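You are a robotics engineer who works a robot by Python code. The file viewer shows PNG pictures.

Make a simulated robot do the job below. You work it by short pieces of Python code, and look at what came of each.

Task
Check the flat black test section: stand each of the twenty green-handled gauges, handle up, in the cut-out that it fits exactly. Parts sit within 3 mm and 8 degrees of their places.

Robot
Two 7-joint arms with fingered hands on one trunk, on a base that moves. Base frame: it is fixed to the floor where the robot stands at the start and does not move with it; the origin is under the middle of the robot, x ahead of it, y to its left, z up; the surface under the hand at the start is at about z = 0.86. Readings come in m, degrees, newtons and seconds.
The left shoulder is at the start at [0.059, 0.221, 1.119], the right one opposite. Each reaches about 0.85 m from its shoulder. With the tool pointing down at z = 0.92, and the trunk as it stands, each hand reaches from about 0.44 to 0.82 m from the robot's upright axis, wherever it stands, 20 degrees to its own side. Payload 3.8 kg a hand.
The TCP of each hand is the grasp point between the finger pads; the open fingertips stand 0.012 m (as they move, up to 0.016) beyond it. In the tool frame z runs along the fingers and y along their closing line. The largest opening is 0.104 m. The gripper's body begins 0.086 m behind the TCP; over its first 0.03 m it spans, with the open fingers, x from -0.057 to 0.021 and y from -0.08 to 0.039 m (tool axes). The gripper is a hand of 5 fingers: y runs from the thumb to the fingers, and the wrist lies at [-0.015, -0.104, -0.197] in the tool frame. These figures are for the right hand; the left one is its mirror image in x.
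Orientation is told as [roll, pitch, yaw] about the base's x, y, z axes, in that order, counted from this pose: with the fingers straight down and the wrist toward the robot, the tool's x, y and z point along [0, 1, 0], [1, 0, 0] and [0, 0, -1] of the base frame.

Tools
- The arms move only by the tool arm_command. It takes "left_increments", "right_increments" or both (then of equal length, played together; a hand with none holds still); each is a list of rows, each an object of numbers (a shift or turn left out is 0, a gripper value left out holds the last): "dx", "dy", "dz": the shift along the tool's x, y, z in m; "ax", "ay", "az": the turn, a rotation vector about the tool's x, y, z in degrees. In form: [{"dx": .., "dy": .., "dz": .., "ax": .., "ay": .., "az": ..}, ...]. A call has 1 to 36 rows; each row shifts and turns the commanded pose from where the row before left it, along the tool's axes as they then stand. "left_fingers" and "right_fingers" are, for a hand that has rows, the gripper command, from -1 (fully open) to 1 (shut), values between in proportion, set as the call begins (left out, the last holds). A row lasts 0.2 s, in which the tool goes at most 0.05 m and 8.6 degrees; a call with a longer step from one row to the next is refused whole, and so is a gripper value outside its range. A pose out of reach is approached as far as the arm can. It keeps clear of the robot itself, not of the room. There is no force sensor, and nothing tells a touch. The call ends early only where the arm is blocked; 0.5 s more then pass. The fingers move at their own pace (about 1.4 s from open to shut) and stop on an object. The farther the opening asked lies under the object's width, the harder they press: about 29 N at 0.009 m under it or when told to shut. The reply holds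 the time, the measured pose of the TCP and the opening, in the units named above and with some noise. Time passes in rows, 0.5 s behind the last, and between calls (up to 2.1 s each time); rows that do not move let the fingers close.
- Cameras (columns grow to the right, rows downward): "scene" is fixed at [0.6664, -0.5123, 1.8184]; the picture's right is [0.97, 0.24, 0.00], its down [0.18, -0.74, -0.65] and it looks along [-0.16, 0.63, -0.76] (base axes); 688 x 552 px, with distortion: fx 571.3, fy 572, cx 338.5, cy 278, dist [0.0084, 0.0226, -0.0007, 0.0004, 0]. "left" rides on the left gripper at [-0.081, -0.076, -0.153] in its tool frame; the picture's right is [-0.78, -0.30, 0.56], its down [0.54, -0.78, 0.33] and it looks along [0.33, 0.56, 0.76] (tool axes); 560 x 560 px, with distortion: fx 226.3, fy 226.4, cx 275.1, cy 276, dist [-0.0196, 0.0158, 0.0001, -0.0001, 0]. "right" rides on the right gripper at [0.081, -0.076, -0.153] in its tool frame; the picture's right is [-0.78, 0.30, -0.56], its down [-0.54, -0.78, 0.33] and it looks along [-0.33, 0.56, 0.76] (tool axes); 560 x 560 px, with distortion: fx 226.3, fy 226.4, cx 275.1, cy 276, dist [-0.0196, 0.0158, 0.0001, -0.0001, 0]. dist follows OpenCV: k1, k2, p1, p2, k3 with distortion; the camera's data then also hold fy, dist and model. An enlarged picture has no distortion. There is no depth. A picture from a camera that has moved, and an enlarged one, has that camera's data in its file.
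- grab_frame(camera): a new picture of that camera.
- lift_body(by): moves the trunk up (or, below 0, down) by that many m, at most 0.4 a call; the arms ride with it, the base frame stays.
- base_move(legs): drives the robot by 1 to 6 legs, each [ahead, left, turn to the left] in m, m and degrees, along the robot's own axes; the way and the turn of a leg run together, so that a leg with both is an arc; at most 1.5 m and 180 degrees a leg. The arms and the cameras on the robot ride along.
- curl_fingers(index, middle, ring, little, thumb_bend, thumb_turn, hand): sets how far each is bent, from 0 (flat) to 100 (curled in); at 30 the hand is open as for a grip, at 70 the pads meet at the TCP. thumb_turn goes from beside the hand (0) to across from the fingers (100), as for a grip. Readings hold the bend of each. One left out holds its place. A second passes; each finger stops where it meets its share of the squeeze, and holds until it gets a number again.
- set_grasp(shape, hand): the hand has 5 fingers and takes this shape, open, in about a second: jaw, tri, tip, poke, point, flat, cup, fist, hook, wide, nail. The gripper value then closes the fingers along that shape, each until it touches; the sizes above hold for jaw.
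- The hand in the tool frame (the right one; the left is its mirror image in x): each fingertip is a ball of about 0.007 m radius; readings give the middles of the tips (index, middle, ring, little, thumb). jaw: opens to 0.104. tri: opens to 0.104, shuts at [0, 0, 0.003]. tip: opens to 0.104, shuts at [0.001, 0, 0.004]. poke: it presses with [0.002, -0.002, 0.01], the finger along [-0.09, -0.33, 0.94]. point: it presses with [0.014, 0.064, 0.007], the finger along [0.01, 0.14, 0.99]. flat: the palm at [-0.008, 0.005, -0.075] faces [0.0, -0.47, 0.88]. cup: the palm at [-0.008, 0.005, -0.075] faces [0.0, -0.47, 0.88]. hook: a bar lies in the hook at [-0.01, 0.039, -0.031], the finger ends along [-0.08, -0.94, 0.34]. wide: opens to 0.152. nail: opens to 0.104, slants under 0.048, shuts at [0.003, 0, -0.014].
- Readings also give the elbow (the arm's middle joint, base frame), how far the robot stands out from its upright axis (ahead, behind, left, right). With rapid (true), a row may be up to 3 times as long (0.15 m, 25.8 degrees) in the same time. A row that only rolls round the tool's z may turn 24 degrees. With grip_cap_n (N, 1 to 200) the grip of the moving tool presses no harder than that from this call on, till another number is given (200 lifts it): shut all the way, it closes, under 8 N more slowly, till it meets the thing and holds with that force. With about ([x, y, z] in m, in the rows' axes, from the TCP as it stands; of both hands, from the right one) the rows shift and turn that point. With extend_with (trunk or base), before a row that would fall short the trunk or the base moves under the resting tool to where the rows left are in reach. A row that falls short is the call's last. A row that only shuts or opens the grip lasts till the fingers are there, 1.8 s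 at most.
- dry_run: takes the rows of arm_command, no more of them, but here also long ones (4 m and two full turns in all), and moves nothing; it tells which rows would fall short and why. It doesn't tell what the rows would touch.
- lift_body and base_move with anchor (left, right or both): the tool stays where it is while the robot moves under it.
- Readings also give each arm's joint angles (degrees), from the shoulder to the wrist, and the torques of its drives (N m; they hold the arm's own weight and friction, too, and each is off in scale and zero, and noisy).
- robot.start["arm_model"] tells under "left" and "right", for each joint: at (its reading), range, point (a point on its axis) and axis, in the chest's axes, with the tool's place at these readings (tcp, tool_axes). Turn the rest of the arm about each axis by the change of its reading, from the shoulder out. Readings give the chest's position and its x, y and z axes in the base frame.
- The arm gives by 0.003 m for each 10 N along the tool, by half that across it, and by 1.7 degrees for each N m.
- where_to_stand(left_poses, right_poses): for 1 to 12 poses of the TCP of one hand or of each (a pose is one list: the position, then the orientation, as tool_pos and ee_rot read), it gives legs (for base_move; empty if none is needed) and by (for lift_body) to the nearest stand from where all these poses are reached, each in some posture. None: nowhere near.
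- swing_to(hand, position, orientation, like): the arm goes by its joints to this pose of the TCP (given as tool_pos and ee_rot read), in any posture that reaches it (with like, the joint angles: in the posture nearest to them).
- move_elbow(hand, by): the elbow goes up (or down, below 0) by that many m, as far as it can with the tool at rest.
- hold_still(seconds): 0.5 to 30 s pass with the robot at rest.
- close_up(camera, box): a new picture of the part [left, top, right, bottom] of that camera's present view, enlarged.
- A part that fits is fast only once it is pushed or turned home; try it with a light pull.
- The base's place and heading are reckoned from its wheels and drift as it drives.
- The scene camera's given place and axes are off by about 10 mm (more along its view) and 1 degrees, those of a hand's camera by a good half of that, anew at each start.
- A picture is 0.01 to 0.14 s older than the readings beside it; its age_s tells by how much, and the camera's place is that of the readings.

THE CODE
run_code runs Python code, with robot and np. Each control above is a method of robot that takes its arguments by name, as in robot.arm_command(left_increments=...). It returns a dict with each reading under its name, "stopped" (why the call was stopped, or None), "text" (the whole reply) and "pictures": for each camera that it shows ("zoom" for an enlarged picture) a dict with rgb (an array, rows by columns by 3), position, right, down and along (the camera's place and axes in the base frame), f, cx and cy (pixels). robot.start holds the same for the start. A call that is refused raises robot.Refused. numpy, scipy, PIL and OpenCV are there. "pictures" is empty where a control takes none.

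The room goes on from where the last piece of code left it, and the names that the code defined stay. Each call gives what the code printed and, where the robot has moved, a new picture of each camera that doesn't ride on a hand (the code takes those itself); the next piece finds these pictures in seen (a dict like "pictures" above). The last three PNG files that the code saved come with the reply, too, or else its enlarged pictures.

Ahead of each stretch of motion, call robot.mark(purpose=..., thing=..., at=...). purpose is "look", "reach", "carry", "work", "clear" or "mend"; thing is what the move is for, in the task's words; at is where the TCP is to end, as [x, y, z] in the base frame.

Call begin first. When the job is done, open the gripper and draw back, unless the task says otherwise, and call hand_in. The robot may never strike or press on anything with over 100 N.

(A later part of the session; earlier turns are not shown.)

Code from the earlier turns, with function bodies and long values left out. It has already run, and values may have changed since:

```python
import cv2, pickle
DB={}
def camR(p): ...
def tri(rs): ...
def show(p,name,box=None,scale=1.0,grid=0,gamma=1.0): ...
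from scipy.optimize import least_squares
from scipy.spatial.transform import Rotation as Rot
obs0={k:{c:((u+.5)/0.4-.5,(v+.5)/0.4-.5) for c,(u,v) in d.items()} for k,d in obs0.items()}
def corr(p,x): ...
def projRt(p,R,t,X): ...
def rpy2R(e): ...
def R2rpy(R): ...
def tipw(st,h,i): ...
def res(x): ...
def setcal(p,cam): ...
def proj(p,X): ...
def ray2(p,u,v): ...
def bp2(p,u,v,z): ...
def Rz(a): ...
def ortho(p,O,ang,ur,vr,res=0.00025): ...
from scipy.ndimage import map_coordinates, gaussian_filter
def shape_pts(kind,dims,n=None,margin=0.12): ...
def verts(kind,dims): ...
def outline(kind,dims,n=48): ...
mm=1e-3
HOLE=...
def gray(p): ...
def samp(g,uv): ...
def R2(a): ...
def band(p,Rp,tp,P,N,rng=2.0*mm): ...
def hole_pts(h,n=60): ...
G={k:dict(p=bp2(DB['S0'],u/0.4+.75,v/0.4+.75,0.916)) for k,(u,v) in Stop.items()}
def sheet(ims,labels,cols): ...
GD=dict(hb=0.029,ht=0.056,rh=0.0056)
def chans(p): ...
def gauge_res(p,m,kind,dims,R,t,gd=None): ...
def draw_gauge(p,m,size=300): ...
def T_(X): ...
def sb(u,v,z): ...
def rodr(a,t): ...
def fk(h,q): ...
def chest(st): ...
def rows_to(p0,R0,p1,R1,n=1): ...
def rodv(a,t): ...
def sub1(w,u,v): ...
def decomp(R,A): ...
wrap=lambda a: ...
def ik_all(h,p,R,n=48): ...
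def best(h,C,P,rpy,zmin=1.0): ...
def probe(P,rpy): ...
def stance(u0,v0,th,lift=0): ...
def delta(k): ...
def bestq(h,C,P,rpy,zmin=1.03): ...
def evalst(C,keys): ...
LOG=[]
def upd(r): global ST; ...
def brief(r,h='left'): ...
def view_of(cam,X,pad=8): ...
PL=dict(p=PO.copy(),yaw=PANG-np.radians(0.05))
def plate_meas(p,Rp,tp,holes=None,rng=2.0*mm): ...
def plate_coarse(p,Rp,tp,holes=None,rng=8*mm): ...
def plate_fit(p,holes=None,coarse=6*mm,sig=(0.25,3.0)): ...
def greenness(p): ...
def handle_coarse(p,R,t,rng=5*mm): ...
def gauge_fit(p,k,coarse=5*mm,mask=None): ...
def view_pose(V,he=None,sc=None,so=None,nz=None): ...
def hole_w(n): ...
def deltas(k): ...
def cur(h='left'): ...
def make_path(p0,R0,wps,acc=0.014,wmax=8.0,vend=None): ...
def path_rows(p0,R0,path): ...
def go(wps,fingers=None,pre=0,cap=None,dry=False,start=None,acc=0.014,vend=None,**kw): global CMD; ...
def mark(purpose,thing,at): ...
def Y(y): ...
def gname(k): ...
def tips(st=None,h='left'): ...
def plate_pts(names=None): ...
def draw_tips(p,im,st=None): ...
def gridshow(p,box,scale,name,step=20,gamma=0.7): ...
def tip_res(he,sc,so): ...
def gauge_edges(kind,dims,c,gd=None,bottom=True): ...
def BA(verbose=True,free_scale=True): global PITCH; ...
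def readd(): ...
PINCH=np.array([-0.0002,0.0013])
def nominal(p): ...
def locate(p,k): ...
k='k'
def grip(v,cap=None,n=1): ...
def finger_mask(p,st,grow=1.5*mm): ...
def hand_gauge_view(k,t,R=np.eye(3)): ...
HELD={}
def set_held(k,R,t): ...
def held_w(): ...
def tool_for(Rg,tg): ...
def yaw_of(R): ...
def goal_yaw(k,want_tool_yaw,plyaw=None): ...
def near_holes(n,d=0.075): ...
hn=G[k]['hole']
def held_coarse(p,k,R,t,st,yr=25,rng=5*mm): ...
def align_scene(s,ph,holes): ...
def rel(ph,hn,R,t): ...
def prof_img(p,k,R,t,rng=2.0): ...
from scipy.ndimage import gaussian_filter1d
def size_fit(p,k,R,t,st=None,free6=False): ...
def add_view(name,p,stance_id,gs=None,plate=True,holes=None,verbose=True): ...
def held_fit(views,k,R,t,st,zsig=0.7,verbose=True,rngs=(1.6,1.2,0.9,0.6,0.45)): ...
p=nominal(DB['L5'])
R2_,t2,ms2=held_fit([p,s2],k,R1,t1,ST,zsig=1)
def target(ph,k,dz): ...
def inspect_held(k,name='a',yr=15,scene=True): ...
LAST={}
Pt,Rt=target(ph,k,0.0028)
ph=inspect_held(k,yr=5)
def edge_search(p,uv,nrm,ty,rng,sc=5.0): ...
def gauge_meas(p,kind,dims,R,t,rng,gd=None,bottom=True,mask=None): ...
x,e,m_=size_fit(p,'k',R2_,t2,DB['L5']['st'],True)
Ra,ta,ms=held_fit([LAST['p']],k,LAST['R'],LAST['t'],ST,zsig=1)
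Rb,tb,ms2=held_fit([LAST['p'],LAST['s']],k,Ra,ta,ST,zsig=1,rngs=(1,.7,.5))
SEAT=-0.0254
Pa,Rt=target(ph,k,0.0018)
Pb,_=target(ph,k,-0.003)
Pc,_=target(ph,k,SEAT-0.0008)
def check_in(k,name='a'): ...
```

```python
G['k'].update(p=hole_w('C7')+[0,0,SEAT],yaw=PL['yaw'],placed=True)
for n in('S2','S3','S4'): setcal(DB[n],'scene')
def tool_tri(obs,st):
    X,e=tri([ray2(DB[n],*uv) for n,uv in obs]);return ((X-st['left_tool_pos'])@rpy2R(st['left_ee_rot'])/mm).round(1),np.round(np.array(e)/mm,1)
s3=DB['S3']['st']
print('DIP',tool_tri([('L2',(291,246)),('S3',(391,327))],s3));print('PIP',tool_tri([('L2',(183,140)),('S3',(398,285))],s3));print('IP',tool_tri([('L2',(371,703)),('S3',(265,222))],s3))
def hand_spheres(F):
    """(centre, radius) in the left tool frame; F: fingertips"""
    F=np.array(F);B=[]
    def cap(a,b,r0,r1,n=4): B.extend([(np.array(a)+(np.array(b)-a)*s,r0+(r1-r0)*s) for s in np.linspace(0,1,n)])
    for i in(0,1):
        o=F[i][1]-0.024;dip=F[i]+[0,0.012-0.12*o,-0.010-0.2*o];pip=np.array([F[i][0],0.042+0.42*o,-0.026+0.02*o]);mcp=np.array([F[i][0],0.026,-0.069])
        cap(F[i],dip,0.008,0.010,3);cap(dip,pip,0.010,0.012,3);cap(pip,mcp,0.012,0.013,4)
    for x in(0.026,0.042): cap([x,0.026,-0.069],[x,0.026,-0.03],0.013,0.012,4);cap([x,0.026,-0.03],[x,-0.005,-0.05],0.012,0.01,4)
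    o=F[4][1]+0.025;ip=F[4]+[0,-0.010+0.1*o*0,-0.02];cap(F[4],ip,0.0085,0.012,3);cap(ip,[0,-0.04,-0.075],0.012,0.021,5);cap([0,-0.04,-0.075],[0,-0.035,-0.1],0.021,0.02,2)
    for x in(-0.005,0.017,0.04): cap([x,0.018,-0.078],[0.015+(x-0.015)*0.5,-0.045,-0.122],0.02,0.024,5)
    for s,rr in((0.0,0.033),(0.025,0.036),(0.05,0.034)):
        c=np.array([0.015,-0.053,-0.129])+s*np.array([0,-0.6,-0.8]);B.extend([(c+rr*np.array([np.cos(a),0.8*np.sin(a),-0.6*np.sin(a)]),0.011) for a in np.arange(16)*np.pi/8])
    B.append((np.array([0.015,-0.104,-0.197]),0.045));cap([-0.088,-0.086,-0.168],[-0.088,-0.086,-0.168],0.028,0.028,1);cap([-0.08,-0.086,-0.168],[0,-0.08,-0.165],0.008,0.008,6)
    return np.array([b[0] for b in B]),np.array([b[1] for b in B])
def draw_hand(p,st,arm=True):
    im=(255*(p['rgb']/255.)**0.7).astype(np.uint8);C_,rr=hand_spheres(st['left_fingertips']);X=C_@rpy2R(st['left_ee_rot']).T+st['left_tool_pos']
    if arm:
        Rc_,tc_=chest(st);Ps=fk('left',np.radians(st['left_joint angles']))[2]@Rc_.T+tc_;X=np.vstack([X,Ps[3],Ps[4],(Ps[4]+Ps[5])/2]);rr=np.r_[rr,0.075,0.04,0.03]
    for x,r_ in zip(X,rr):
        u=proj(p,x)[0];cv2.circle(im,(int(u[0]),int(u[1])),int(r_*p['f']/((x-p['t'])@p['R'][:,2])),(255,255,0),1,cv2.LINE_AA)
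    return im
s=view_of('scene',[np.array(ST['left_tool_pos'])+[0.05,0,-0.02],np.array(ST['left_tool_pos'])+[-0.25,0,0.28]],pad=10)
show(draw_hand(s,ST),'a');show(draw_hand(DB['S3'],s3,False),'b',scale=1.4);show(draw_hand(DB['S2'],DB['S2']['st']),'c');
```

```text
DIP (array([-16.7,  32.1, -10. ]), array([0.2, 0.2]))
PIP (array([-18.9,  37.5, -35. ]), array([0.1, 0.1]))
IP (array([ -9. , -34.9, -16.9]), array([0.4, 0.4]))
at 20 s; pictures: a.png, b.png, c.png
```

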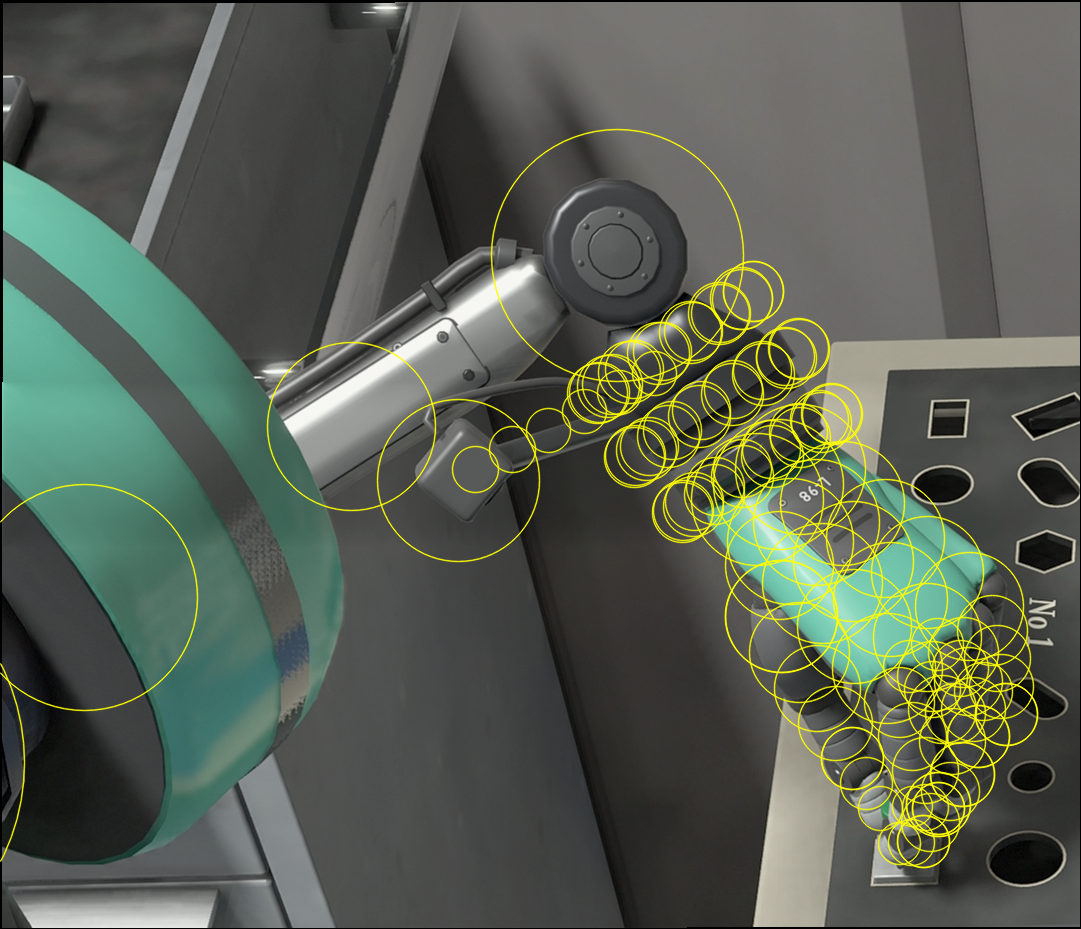

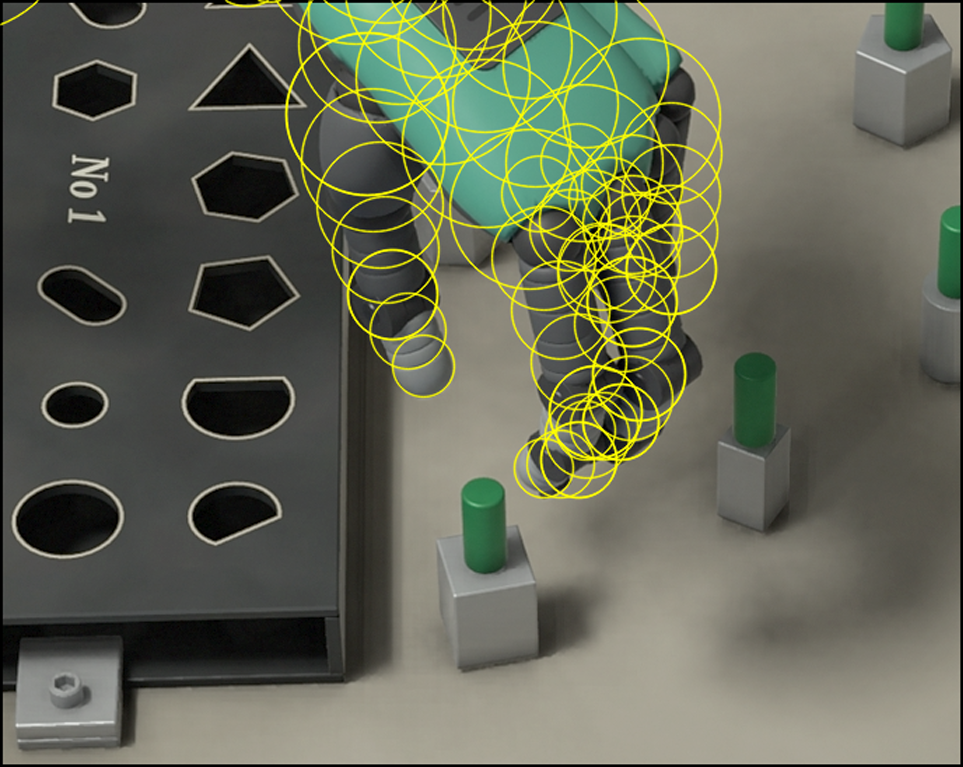

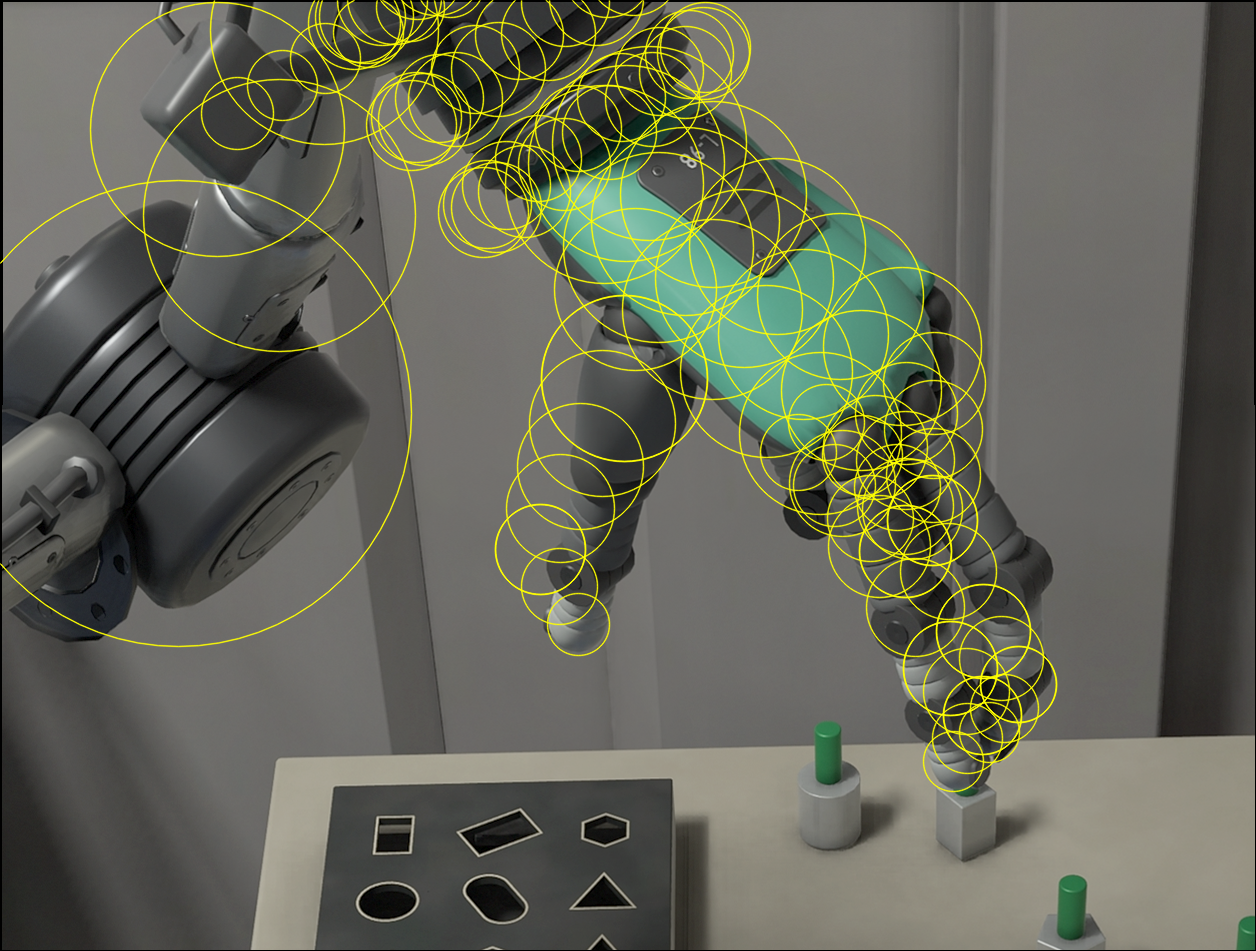

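```python
def hand_spheres(F):
    F=np.array(F);B=[]
    def cap(a,b,r0,r1,n=4): B.extend([(np.array(a)+(np.array(b)-np.array(a))*s,r0+(r1-r0)*s) for s in np.linspace(0,1,n)])
    for i in(0,1):
        o=F[i][1]-0.024;dip=F[i]+[0,0.008+0.002*i-0.2*o,-0.014-0.15*o];pip=np.array([F[i][0],0.038+0.006*i+0.3*o,-0.035]);mcp=np.array([F[i][0],0.02+0.004*i,-0.076])
        cap(F[i],dip,0.008,0.010,3);cap(dip,pip,0.010,0.012,3);cap(pip,mcp,0.012,0.012,4)
    for x in(0.026,0.042): cap([x,0.02,-0.08],[x,0.014,-0.042],0.012,0.012,4);cap([x,0.014,-0.042],[x,-0.008,-0.048],0.012,0.01,4)
    ip=F[4]+[0,-0.010,-0.02];cap(F[4],ip,0.0085,0.011,3);cap(ip,[0,-0.036,-0.07],0.011,0.018,5);cap([0,-0.036,-0.07],[0,-0.035,-0.1],0.018,0.018,2)
    for x in(-0.003,0.017,0.039): cap([x,0.012,-0.083],[0.015+(x-0.015)*0.5,-0.045,-0.122],0.018,0.022,5)
    for s,rr in((0.003,0.026),(0.02,0.028),(0.037,0.028)):
        c=np.array([0.015,-0.053,-0.129])+s*np.array([0,-0.6,-0.8]);B.extend([(c+rr*np.array([np.cos(a),0.8*np.sin(a),-0.6*np.sin(a)]),0.008) for a in np.arange(16)*np.pi/8])
    cap([0.015,-0.08,-0.165],[0.015,-0.104,-0.197],0.026,0.034,3);cap([-0.087,-0.086,-0.167],[-0.087,-0.086,-0.167],0.023,0.023,1);cap([-0.08,-0.086,-0.168],[0,-0.08,-0.165],0.008,0.008,6)
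    return np.array([b[0] for b in B]),np.array([b[1] for b in B])
F24=np.array([[-0.0093,0.0195,0.004],[0.0088,0.0195,0.004],[0,0,0],[0,0,0],[0,-0.0200,0.003]]);HS=hand_spheres(F24)
def to_plate(X): return (np.asarray(X)-PL['p'])@Rz(PL['yaw'])
def from_plate(X): return np.asarray(X)@Rz(PL['yaw']).T+PL['p']
def pix_plate(n,u,v,z): return to_plate(bp2(DB[n],u,v,z))
# obstacles in the plate frame, from the calibrated views
OB={n:to_plate(tri([ray2(setcal(DB[c],'scene') if c=='S0' else DB[c],*uv) for c,uv in obs0[n].items() if c!='R0'])[0]) for n in('s2bl','s2br','s2tl','s1t')}
for n,a in {'s1 top far':(668,185,OB['s1t'][2]+PL['p'][2]),'s1 near f':(691,525,.859),'s1 near b':(729,524,.859),'tab FL':(159,302,.859),'tab BL':(794,288,.859),'tab F':(36,1280,.859),'tab B':(1160,1300,.859)}.items(): OB[n]=pix_plate('S0',a[0]/.4+.75,a[1]/.4+.75,a[2])
for n,v in OB.items(): print(n,v)
def boxd(X,lo,hi): return np.linalg.norm(np.maximum(np.maximum(lo-X,X-hi),0),axis=1)
def dists(X,skip=()):
    U=to_plate(X);o=OB;d={}
    us=o['s1t'][0];d['sign1']=np.minimum(boxd(U,np.array([us-0.003,o['s1t'][1]-0.002,-0.03]),np.array([us+0.005,o['s1 top far'][1]+0.004,o['s1t'][2]+0.002])),boxd(U,np.array([us,o['s1t'][1],-0.03]),np.array([us+0.044,o['s1 top far'][1]+0.004,-0.02])))
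    e=o['s2tl']-o['s2bl'];e[1]=0;L=np.linalg.norm(e);e/=L;nrm=np.array([e[2],0,-e[0]]);V=np.c_[(U-o['s2bl'])@e,U[:,1],(U-o['s2bl'])@nrm]
    d['sign2']=boxd(V,np.array([-0.1,o['s2br'][1],0]),np.array([L,o['s2bl'][1]+0.002,0.25]))
    d['wall']=WALLU-U[:,0];d['plate']=boxd(U,np.array([-0.076,-0.2,-0.03]),np.array([0.076,0.2,0]));d['table']=boxd(U,np.array([o['tab FL'][0],-1.1,-0.1]),np.array([0.7,o['tab FL'][1],-0.03]))
    for k_,g in G.items():
        if k_ in skip: continue
        Z=X-g['p'];rr=np.linalg.norm(Z[:,:2],axis=1);R_=np.linalg.norm(outline(g['kind'],g['dims']),axis=1).max()
        d[k_]=np.minimum(np.hypot(np.maximum(rr-0.006,0),np.maximum(Z[:,2]-GD['ht'],0)),np.hypot(np.maximum(rr-R_,0),np.maximum(Z[:,2]-GD['hb'],0)))
    return d
WALLU=OB['tab BL'][0]
def clear(P,R,skip=(),held=False,hs=None,top=2):
    C_,rr=hs or HS
    if held:
        g=G[HELD['k']];R_=np.linalg.norm(outline(g['kind'],g['dims']),axis=1).max();a=np.arange(8)*np.pi/4
        C2=np.vstack([np.c_[R_*np.cos(a),R_*np.sin(a),np.full(8,z)] for z in(-0.0016,0.014,0.028)]+[[[0,0,-0.0016]]])@HELD['R'].T+HELD['t'];C_=np.vstack([C_,C2]);rr=np.r_[rr,np.zeros(len(C2))]
    d={n:float((v-rr).min()) for n,v in dists(C_@R.T+P,skip).items()};return [(n,round(d[n]/mm,1)) for n in sorted(d,key=d.get)[:top]]
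def path_clear(wps,skip=(),held=False,ignore=(),start=None):
    p0,R0=start or cur();path=[(p0,R0)]+make_path(p0,R0,wps,acc=0.002);out={}
    for P,R in path:
        for n,v in clear(P,R,skip,held,top=5):
            if n not in ignore: out[n]=min(out.get(n,1e9),v)
    return sorted(out.items(),key=lambda x:x[1])[:3]
VOPEN=0.53;GZ=0.0465;HOV=0.034
def next_gauge(k,yaw,prev=None,zt=0.972,via=(),dry=False):
    p0,R0=cur();Rg=Y(yaw);Pg=G[k]['p']+[0,0,GZ]-Rg@np.r_[PINCH,0];Ph=Pg+[0,0,HOV]
    w=[(p0+[0,0,0.024],R0,0.002,0.012),(np.r_[p0[:2],zt],R0,0.035,0.04)]+list(via)+[(np.r_[Ph[:2],zt],Rg,0.03,0.045),(Ph,Rg,0,0.02)]
    c=path_clear(w,skip=(prev,));print('clearance',c,'at grasp',clear(Pg,Rg,skip=(k,)))
    if c[0][1]<2: print('too near');return
    if prev and not dry:
        mark('clear',gname(prev),p0);grip(VOPEN);w[0]=(cur()[0]+[0,0,0.024],cur()[1],0.002,0.012)
    if not dry: mark('reach',gname(k),Pg)
    return go(w,dry=dry)
r=next_gauge('j',-25,'k')
k='j';p=view_of('left',[G[k]['p'],G[k]['p']+[0,0,0.055]]);m=locate(p,k);show(draw_gauge(m['view'],m,600),'a');
```

```text
s2bl [ 0.4371 -0.2979 -0.0246]
s2br [ 0.4368 -0.7176 -0.0261]
s2tl [ 0.5868 -0.2969  0.235 ]
s1t [ 0.4433 -0.1498  0.1594]
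s1 top far [0.4419 0.151  0.1594]
s1 near f [ 0.4453 -0.1476 -0.0301]
s1 near b [ 0.483  -0.1476 -0.0301]
tab FL [-0.1089  0.2384 -0.0301]
tab BL [ 0.6311  0.2368 -0.0301]
tab F [-0.1045 -0.8315 -0.0301]
tab B [ 0.6309 -0.8693 -0.0301]
clearance [('plate', 10.2), ('j', 19.3), ('table', 40.2)] at grasp [('table', 36.1), ('g', 39.7)]
t 22.0 stopped None [0.226, 0.3575, 0.9104] [-2.0, -4.3, -21.8] w 0.0257 q [-41.8, -1.5, 78.4, 128.7, 84.4, -89.3, -58.0] elb [-0.0939, 0.1921, 1.0182] ch [0.012, -0.0814, 1.2268]
  tips [[-0.0086, 0.0194, 0.0038], [0.0094, 0.0191, 0.0043], [0.0001, -0.0205, 0.0023]] [61.0, 60.0, 95.0, 97.0, 60.0, 100.0]
12 rows; err mm [-0.9  2.5  0.2] deg [0.22 0.01 0.1 ]
t 24.8 stopped None [0.4471, 0.4489, 0.9415] [0.2, 0.1, -24.9] w 0.0258 q [-27.9, 46.7, 57.9, 93.9, 79.6, -79.9, -44.4] elb [0.0691, 0.3693, 1.0618] ch [0.0121, -0.0813, 1.2268]
j seen at [0.4477 0.4463 0.8608] map diff [-1.4  0.7  0. ] yaw -106.7 map -105.6 frac 0.90 rms 0.38 in tool [-2.2  1.7 34.2]
at 25 s; pictures: scene, a.png
```

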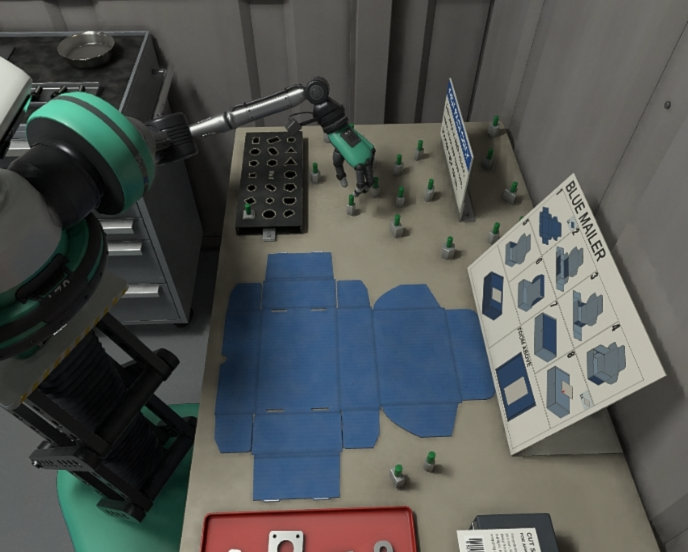

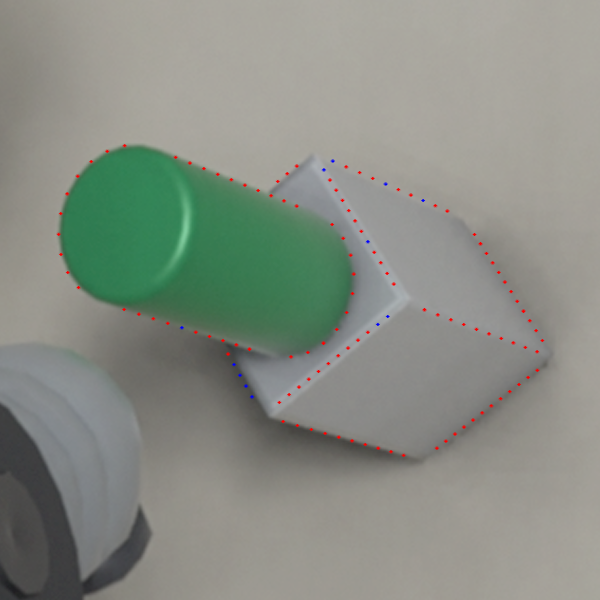

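```python
CT_t=np.array([-0.0812,-0.0758,-0.1531]);CT_R=Rot.from_rotvec(np.radians([-38.67,-38.5,-143.62])).as_matrix()
def tool_from_cam(p): R=camR(p)@CT_R.T;return np.array(p['position'])-R@CT_t,R
NOW={}
def cur(h='left'):
    if NOW.get('id')!=len(LOG): NOW.update(id=len(LOG),pose=tool_from_cam(robot.grab_frame(camera='left')['pictures']['left']))
    return NOW['pose'][0].copy(),NOW['pose'][1].copy()
TRK={}
def trk_reset(): TRK.update(t=np.zeros(3),R=np.eye(3),obs=[]);trk_obs()
def trk_obs(w=1.0): TRK['obs']+=[(TRK['t'].copy(),TRK['R'].copy(),*cur(),w),(TRK['t'].copy(),TRK['R'].copy(),np.array(ST['left_tool_pos']),rpy2R(ST['left_ee_rot']),w*0.7)];TRK['obs']=TRK['obs'][-24:]
def cmd():
    p,R=cur();R0=R@TRK['R'].T;t0=p-R0@TRK['t']
    def T(x): return t0+x[3:]*mm,Rot.from_rotvec(np.radians(x[:3])).as_matrix()@R0
    def f(x):
        t,R=T(x);return np.concatenate([np.r_[(t+R@a-c)/mm,np.degrees(Rot.from_matrix(R@b@d.T).as_rotvec())/0.2]*w for a,b,c,d,w in TRK['obs']])
    t,R=T(least_squares(f,np.zeros(6),loss='soft_l1').x);return t+R@TRK['t'],R@TRK['R']
def go(wps,fingers=None,pre=0,post=0,cap=None,dry=False,rel=False,acc=0.014,vend=None,w=1.0,**kw):
    """rel: the waypoints count from the measured pose; else from the tracked commanded pose"""
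    pc,Rc_=cmd();pm,Rm=cur()
    if rel: dp=pc-pm;dR=Rc_@Rm.T;wp2=[(a+dp,dR@b,c,d) for a,b,c,d in wps]
    else: wp2=wps
    path=make_path(pc,Rc_,wp2,acc=acc,vend=vend);rows=[dict(dx=0.0)]*pre+path_rows(pc,Rc_,path)+[dict(dx=0.0)]*post
    assert len(rows)<=36,len(rows)
    t=robot.dry_run(left_increments=rows)['text']
    if dry or 'every row is in reach' not in t: print(len(rows),'rows; DRY:',t.split('\n')[0]);return None
    a=dict(left_increments=rows,**kw)
    if fingers is not None: a['left_fingers']=float(fingers)
    if cap is not None: a['grip_cap_n']=cap
    r=upd(robot.arm_command(**a));pe,Re=path[-1];TRK['t']=TRK['t']+TRK['R']@(Rc_.T@(pe-pc));TRK['R']=TRK['R']@Rc_.T@Re
    if r['stopped']: print('STOPPED',r['stopped']);trk_reset()
    else: trk_obs(w)
    p,R=cur();print(len(rows),'rows; err mm',((p-wps[-1][0])/mm).round(1),'deg',np.degrees(Rot.from_matrix(R@wps[-1][1].T).as_rotvec()).round(2),'| cmd-meas before',((pc-pm)/mm).round(1));brief(r);return r
trk_reset()
def descend(k,m,Rg,gz=None):
    gz=gz or GZ;Pg=m['t']+[0,0,gz]-Rg@np.r_[PINCH,0];p0,_=cur()
    r=go([(Pg+[0,0,0.021],Rg,0.004,0.012),(Pg,Rg,0,0.012)],rel=True)
    if r is None: return None
    p=view_of('left',[G[k]['p'],G[k]['p']+[0,0,0.055]]);return locate(p,k)
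m=descend(k,m,Y(-25))
```

```text
4 rows; err mm [-0.1 -1.  -1. ] deg [ 0.33 -0.06  0.18] | cmd-meas before [0.2 0.1 0.3]
t 25.9 stopped None [0.4472, 0.446, 0.9075] [0.3, 0.0, -24.9] w 0.0258 q [-27.4, 44.3, 54.6, 92.6, 78.4, -76.5, -47.0] elb [0.0637, 0.3586, 1.0521] ch [0.0122, -0.0813, 1.2268]
j seen at [0.4488 0.4462 0.8608] map diff [-0.3  0.6  0. ] yaw -105.6 map -105.6 frac 0.90 rms 0.65 in tool [ 1.1  2.  -1. ]
at 26 s; pictures: scene, 344_zoom.png
```

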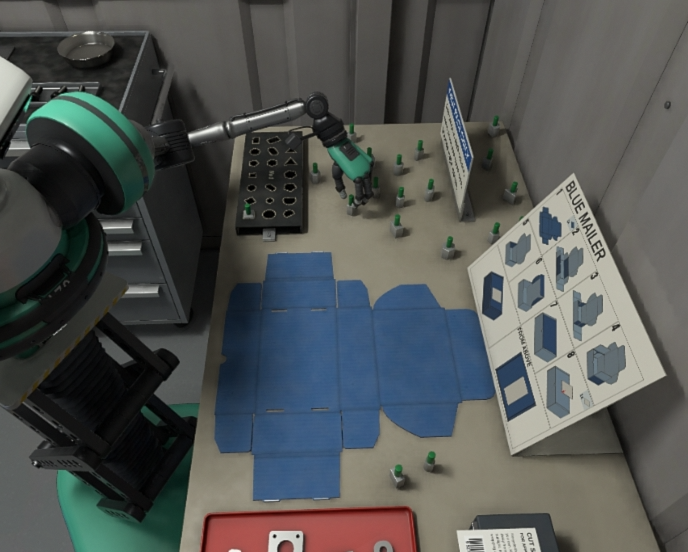

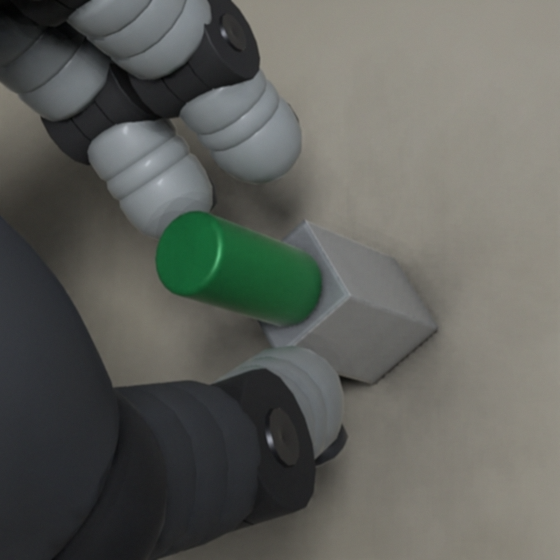

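```python
def grasp(k,m,v=0.9,cap=20,name='a'):
    grip(v,cap);p=view_of('left',[m['t'],m['t']+[0,0,0.055]])
    R_,t_=held_coarse(p,k,Rz(m['yaw']),m['t'],ST,yr=10,rng=3*mm)
    R_,t_,ms=held_fit([p],k,R_,t_,ST,zsig=0.5);set_held(k,R_,t_);print('moved by',((t_-m['t'])/mm).round(1),'yaw',round(np.degrees(yaw_of(R_)-m['yaw']),1));show(draw_gauge(p,ms[0],600),name);HELD['first']=(HELD['R'].copy(),HELD['t'].copy())
grasp(k,m)
```

```text
t 27.4 stopped None [0.4472, 0.446, 0.9078] [0.3, 0.1, -24.9] w 0.0073 q [-27.4, 44.3, 54.7, 92.6, 78.4, -76.5, -47.0] elb [0.0662, 0.3588, 1.0504] ch [0.0122, -0.0813, 1.2268]
  tips [[-0.0091, 0.0082, 0.003], [0.0095, 0.0104, 0.0027], [-0.0007, -0.0079, 0.0019]] [70.0, 68.0, 98.0, 99.0, 67.0, 100.0]
coarse 0.046 7.5 [-0.7  0.5  0. ]
held j dx [ 1.05  1.39 -0.45  0.75 -0.47 -0.26] sd [0.15 0.3  0.39 0.36 0.12 0.44] n [(73, 88)] med 0.65
in tool: bottom [ 1.   0.8 46. ] grip pt [1.  2.  2.1] axis deg [-0.   1.6]
moved by [-1.   0.8 -0.2] yaw 7.1
at 27 s; pictures: scene, a.png
```

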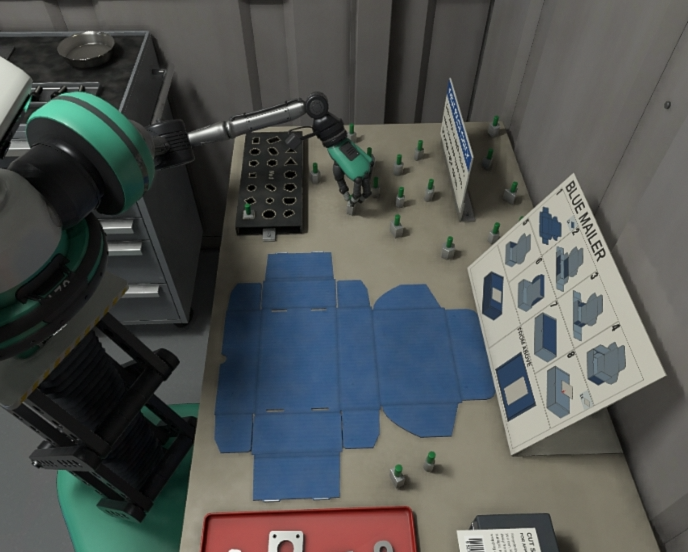

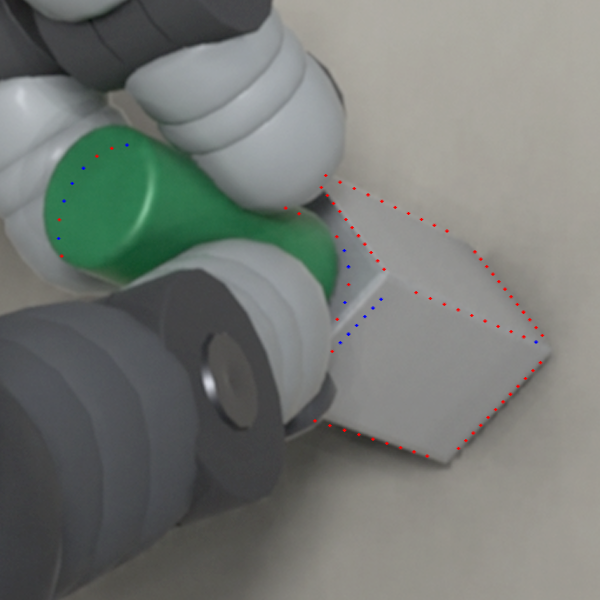

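```python
def grads(p,s):
    if 'gx' not in p:
        im=p['rgb'].astype(np.float32);S=im.sum(2)+30;sg=max(1.2,0.28*s);A=[gaussian_filter(x,sg)*sg for x in(np.log(S),6*(im[...,2]-im[...,0])/S,3*(im[...,1]-(im[...,0]+im[...,2])/2)/S)]
        Gy,Gx=zip(*[np.gradient(a) for a in A]);p['gx']=np.stack(Gx,-1);p['gy']=np.stack(Gy,-1)
    return p['gx'],p['gy']
def edge_score(p,k,R,t,fm,D=np.zeros((1,2),int),wfun=None):
    g=G[k];s=p['f']/np.linalg.norm(t-p['t'])*mm;Gx,Gy=grads(p,s);h,w=Gx.shape[:2]
    P,T,ty,vis=gauge_edges(g['kind'],g['dims'],R.T@(p['t']-t));X=P@R.T+t;ok=vis&fm(X);uv=proj(p,X[ok]);tv=proj(p,X[ok]+T[ok]@R.T*1e-4)-uv;tv/=np.linalg.norm(tv,axis=1)[:,None]
    wz=np.ones(ok.sum()) if wfun is None else wfun(P[ok]);U=np.round(uv[None]+D[:,None]*wz[None,:,None]).astype(int);u=np.clip(U[...,0],0,w-1);v=np.clip(U[...,1],0,h-1)
    E=np.linalg.norm(Gy[v,u]*tv[None,:,0,None]-Gx[v,u]*tv[None,:,1,None],axis=-1);return (E/(E+0.03)).mean(1)
def held_coarse(p,k,R,t,st,yr=15,rng=4*mm):
    g=G[k];fm=finger_mask(p,st,0.5*mm);s=p['f']/np.linalg.norm(t-p['t'])*mm;gr=greenness(p);ht=GD['ht']
    P,T,ty,vis=gauge_edges('circ',[0.01],R.T@(p['t']-t));sel=(ty==4)&vis;uv=proj(p,P[sel]@R.T+t);top=t+R@[0,0,ht];c=proj(p,top)[0]
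    n=int((rng/mm+1)*s*1.2);D=np.array([(a,b) for a in range(-n,n+1) for b in range(-n,n+1)],float)
    sc=(samp(gr,(uv+(c-uv)*0.1)[None]+D[:,None])-samp(gr,(uv-(c-uv)*0.1)[None]+D[:,None])).mean(1);d=D[sc.argmax()];top2=bp2(p,*(c+d),top[2]);t=t+top2-top;s_top=sc.max()
    n=int((rng/mm+2)*s);stp=max(1,int(0.4*s));D=np.array([(a,b) for a in range(-n,n+1,stp) for b in range(-n,n+1,stp)]);best=(-1,)
    for dy in(np.arange(-yr,yr+.1,2.5) if g['kind']!='circ' else[0]):
        Rr=R@Rz(np.radians(dy));sc=edge_score(p,k,Rr,t,fm,D,lambda P:(1-P[:,2]/ht)*np.linalg.norm(t-p['t'])/np.linalg.norm(P@Rr.T+t-p['t'],axis=1))
        if sc.max()>best[0]: best=(sc.max(),dy,D[sc.argmax()],Rr)
    u=proj(p,t)[0]+best[2];b=bp2(p,u[0],u[1],t[2]);z=(top2-b)/np.linalg.norm(top2-b);ax=np.cross(best[3][:,2],z);Rn=Rot.from_rotvec(ax).as_matrix()@best[3]
    print('coarse top %.2f'%s_top,((top2-top)/mm)[:2].round(1),'score %.3f'%best[0],'yaw',best[1],'tilt',np.degrees(Rn[:2,2]).round(1));return Rn,top2-Rn@[0,0,ht]
p=view_of('left',[m['t'],m['t']+[0,0,0.055]]);s=view_of('scene',[m['t'],m['t']+[0,0,0.055]])
R_,t_=held_coarse(p,k,Rz(m['yaw']),m['t'],ST);R_,t_,ms=held_fit([p],k,R_,t_,ST,zsig=0.7,rngs=(1,.8,.6,.45));set_held(k,R_,t_)
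R3,t3,ms2=held_fit([p,s],k,R_,t_,ST,zsig=1);print(((t3-m['t'])/mm).round(1),np.degrees(R3[:2,2]),np.degrees(yaw_of(R3)-m['yaw']))
show(np.hstack([draw_gauge(p,ms[0],600),draw_gauge(s,ms2[1],600)]),'a');
```

```text
coarse top 0.97 [ 2.6 -0.4] score 0.711 yaw 5.0 tilt [ 3.8 -1.2]
held j dx [ 0.4   0.64  0.79 -0.07 -0.1  -0.02] sd [0.15 0.28 0.36 0.42 0.15 0.54] n [(82, 84)] med 1.14
in tool: bottom [ 0.9  0.3 45.6] grip pt [1.5 3.8 1.8] axis deg [0.8 4.6]
held j dx [ 0.08 -0.19  1.12 -0.23 -0.12  0.3 ] sd [0.13 0.17 0.37 0.1  0.07 0.11] n [(81, 84), (46, 58)] med 0.63
[-1.6  0.8  0.4] [ 4.3173 -1.5056] 6.923199980129392
at 27 s; pictures: a.png
```

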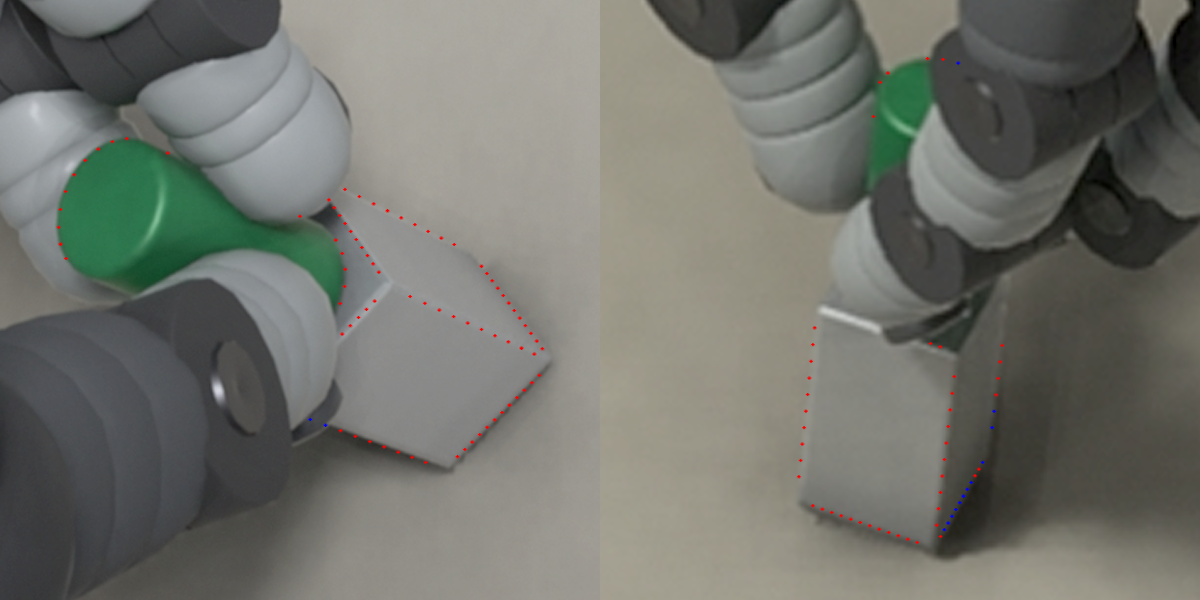

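```python
set_held(k,R3,t3)
def carry(k,want,dz=0.0065,via=(),zs=(0.962,0.972,0.982,0.992),dry=False):
    hp=hole_w(G[k]['hole']);gy=goal_yaw(k,want);Pt,Rt=tool_for(Rz(gy),hp+[0,0,dz]);p0,R0=cur();print('tool at hole',Pt,R2rpy(Rt).round(1),'seated clearance',clear(Pt+[0,0,SEAT-dz],Rt,skip=(k,),top=3))
    for zt in zs:
        w=[(p0+[0,0,0.012],R0,0.002,0.012),(np.r_[p0[:2],zt],R0,0.03,0.035)]+list(via)+[(np.r_[Pt[:2],zt],Rt,0.025,0.04),(Pt+[0,0,0.004],Rt,0.001,0.015),(Pt,Rt,0,0.004)]
        c=path_clear(w,skip=(k,),held=True,ignore=('table',));c2=[x for x in c if x[0]!='plate']
        if c2[0][1]>9 and dict(c).get('plate',9)>dz/mm-2.5: break
    print('height',zt,'clearance',c)
    if c[0][1]<3: print('too near');return
    if not dry: mark('carry',gname(k),Pt+[0,0,SEAT-dz])
    return go(w,post=1,dry=dry)
def inspect_held(k,name='a',yr=10):
    hn=G[k]['hole'];Rk,tk=held_w();X=np.vstack([plate_pts(near_holes(hn,0.1)),tk+[0,0,0.055]])
    p=view_of('left',X,pad=3);free=[n for n in HOLE if not any(g.get('placed') and g['hole']==n for g in G.values())]
    ph=plate_fit(p,None,coarse=3*mm,sig=(0.12,1.5));print('plate',ph['x'].round(2),len(ph['P']),round(ph['rms'],2),sorted(map(str,set(ph['ids']))))
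    s=view_of('scene',np.vstack([plate_pts(near_holes(hn)),tk+[0,0,0.055]]),pad=3);s2=align_scene(s,ph,[hn]);prev=(HELD['R'].copy(),HELD['t'].copy())
    Rk,tk=held_coarse(p,k,Rk,tk,ST,yr=yr,rng=3*mm);R1,t1,ms=held_fit([p],k,Rk,tk,ST,zsig=1,rngs=(1,.8,.6,.45));rel(ph,hn,R1,t1)
    R2_,t2,ms2=held_fit([p,s2],k,R1,t1,ST,zsig=1.5,rngs=(1.3,1.0,0.7,0.5));d,y=rel(ph,hn,R2_,t2);set_held(k,R2_,t2)
    print('slip in hand mm',((HELD['t']-prev[1])/mm).round(1),'deg',np.degrees(Rot.from_matrix(HELD['R']@prev[0].T).as_rotvec()).round(1))
    show(np.hstack([draw_gauge(p,ms2[0],600),draw_gauge(s2,ms2[1],600)]),name);LAST.update(p=p,s=s2,ph=ph,d=d,y=y,R=R2_,t=t2,t1=t1,R1=R1);return ph
r=carry(k,0)
if r: print([ST['left_fingertips'][i] for i in(0,1,4)]);ph=inspect_held(k)
```

```text
in tool: bottom [ 0.7  0.3 45.4] grip pt [1.3 3.7 1.5] axis deg [0.8 4.5]
tool at hole [0.1863 0.4869 0.9408] [ 0.8 -4.5 -0.3] seated clearance [('plate', 6.7), ('table', 36.7), ('k', 100.4)]
height 0.962 clearance [('plate', 4.9), ('g', 40.0), ('f', 54.9)]
13 rows; err mm [ 0.5 -2.1  0.3] deg [-0.    0.06 -0.24] | cmd-meas before [0.2 0.5 0.6]
t 30.5 stopped None [0.1866, 0.4849, 0.9423] [0.7, -4.4, -0.6] w 0.0043 q [-40.9, 6.0, 92.2, 114.5, 82.6, -86.9, -51.2] elb [-0.0833, 0.2278, 1.023] ch [0.0119, -0.0813, 1.2273]
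[[-0.0084, 0.0081, 0.0039], [0.009, 0.0105, 0.004], [0.0001, -0.0102, 0.0029]]
plate [-0.01 -0.07 -0.08  0.44 -1.53 -0.31] 282 0.13 ['A3', 'A4', 'A5', 'B5', 'B6', 'C2', 'C3', 'C4', 'C5', 'C6']
scene shift [ 0.19 -0.83 -1.  ]
coarse top 0.99 [-2.5 -0.8] score 0.795 yaw 0.0 tilt [-3.2 -0.3]
held j dx [ 0.05 -0.47 -0.54  0.27  0.36 -0.81] sd [0.2  0.21 0.3  0.36 0.3  0.51] n [(80, 82)] med 0.3
  rel: bottom mm [ 1.18 -0.78  6.4 ] tilt deg [-3.58 -0.31] yaw -0.69
held j dx [-0.07  0.21 -0.35  0.37  0.25 -0.5 ] sd [0.14 0.13 0.27 0.07 0.08 0.08] n [(82, 84), (73, 86)] med 0.52
  rel: bottom mm [ 1.39 -0.6   5.89] tilt deg [-3.37 -0.22] yaw -1.04
in tool: bottom [ 0.8  1.6 46.7] grip pt [1.2 2.3 2.7] axis deg [0.5 1. ]
slip in hand mm [0.1 1.3 1.3] deg [-3.5  0.2  0.9]
at 31 s; pictures: scene, a.png
```

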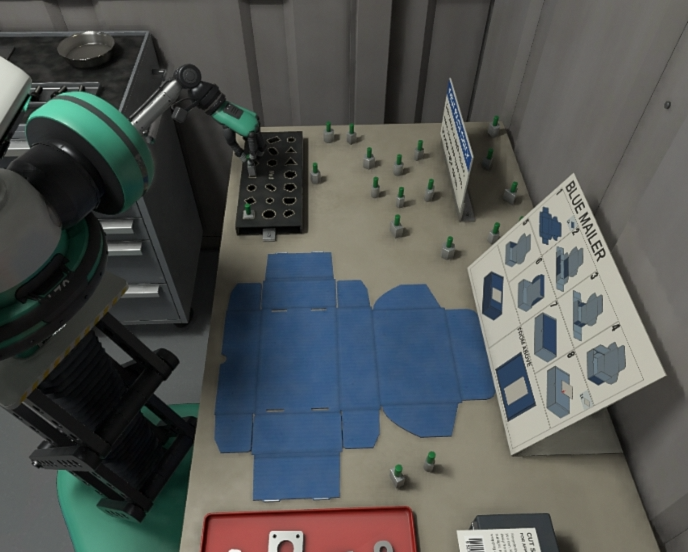

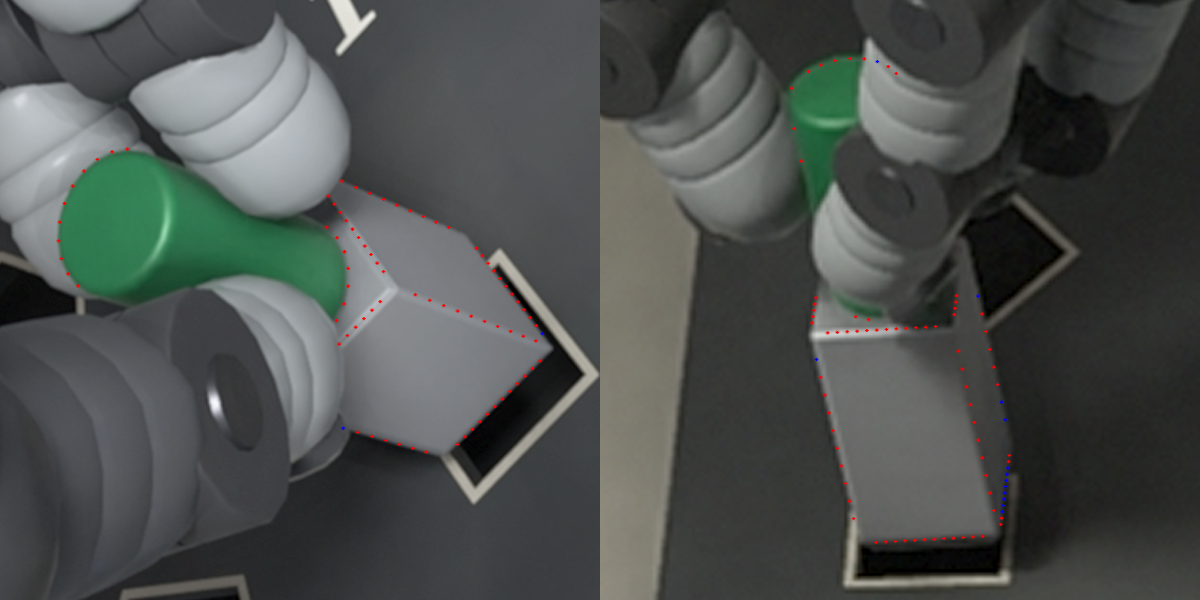

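```python
def to_mouth(k,ph,dz=0.003):
    Pt,Rt=target(ph,k,dz);p0,_=cur();r=go([(Pt+[0,0,min(0.0012,max(0.0002,(p0[2]-Pt[2])/2))],Rt,0.0008,0.003),(Pt,Rt,0,0.0015)],rel=True,post=0)
    return inspect_held(k,yr=5) if r else None
ph=to_mouth(k,ph)
```

```text
3 rows; err mm [-0.5  0.4 -0.1] deg [-0.06  0.17  0.06] | cmd-meas before [-0.3  1.5  0.1]
t 31.6 stopped None [0.1881, 0.486, 0.9379] [0.5, -1.0, 0.6] w 0.0044 q [-42.1, 7.5, 90.7, 114.9, 79.9, -87.2, -47.9] elb [-0.0885, 0.2346, 1.0268] ch [0.0119, -0.0813, 1.2273]
plate [-0.    0.11 -0.04 -0.24 -1.24 -0.32] 272 0.14 ['A3', 'A4', 'A5', 'B5', 'B6', 'C2', 'C3', 'C4', 'C5', 'C6']
scene shift [-0.43 -0.78 -0.64]
coarse top 0.99 [-0.9 -0.1] score 0.804 yaw -2.5 tilt [ 1.2 -0.4]
held j dx [ 0.87 -0.46  0.15  0.5   0.18 -0.58] sd [0.2  0.21 0.31 0.31 0.32 0.54] n [(78, 81)] med 0.36
  rel: bottom mm [-0.9   1.23  2.22] tilt deg [ 0.6  -1.23] yaw -2.33
held j dx [ 0.16  0.03 -0.17 -0.16 -0.28  0.37] sd [0.14 0.14 0.28 0.08 0.09 0.1 ] n [(78, 81), (61, 77)] med 0.52
  rel: bottom mm [-1.08  1.07  2.59] tilt deg [ 0.64 -1.39] yaw -2.5
in tool: bottom [ 1.8  0.4 46.9] grip pt [1.1 1.6 2.9] axis deg [-0.9  1.5]
slip in hand mm [ 1.  -1.1  0.2] deg [0.6 1.4 2.5]
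at 32 s; pictures: scene, a.png
```

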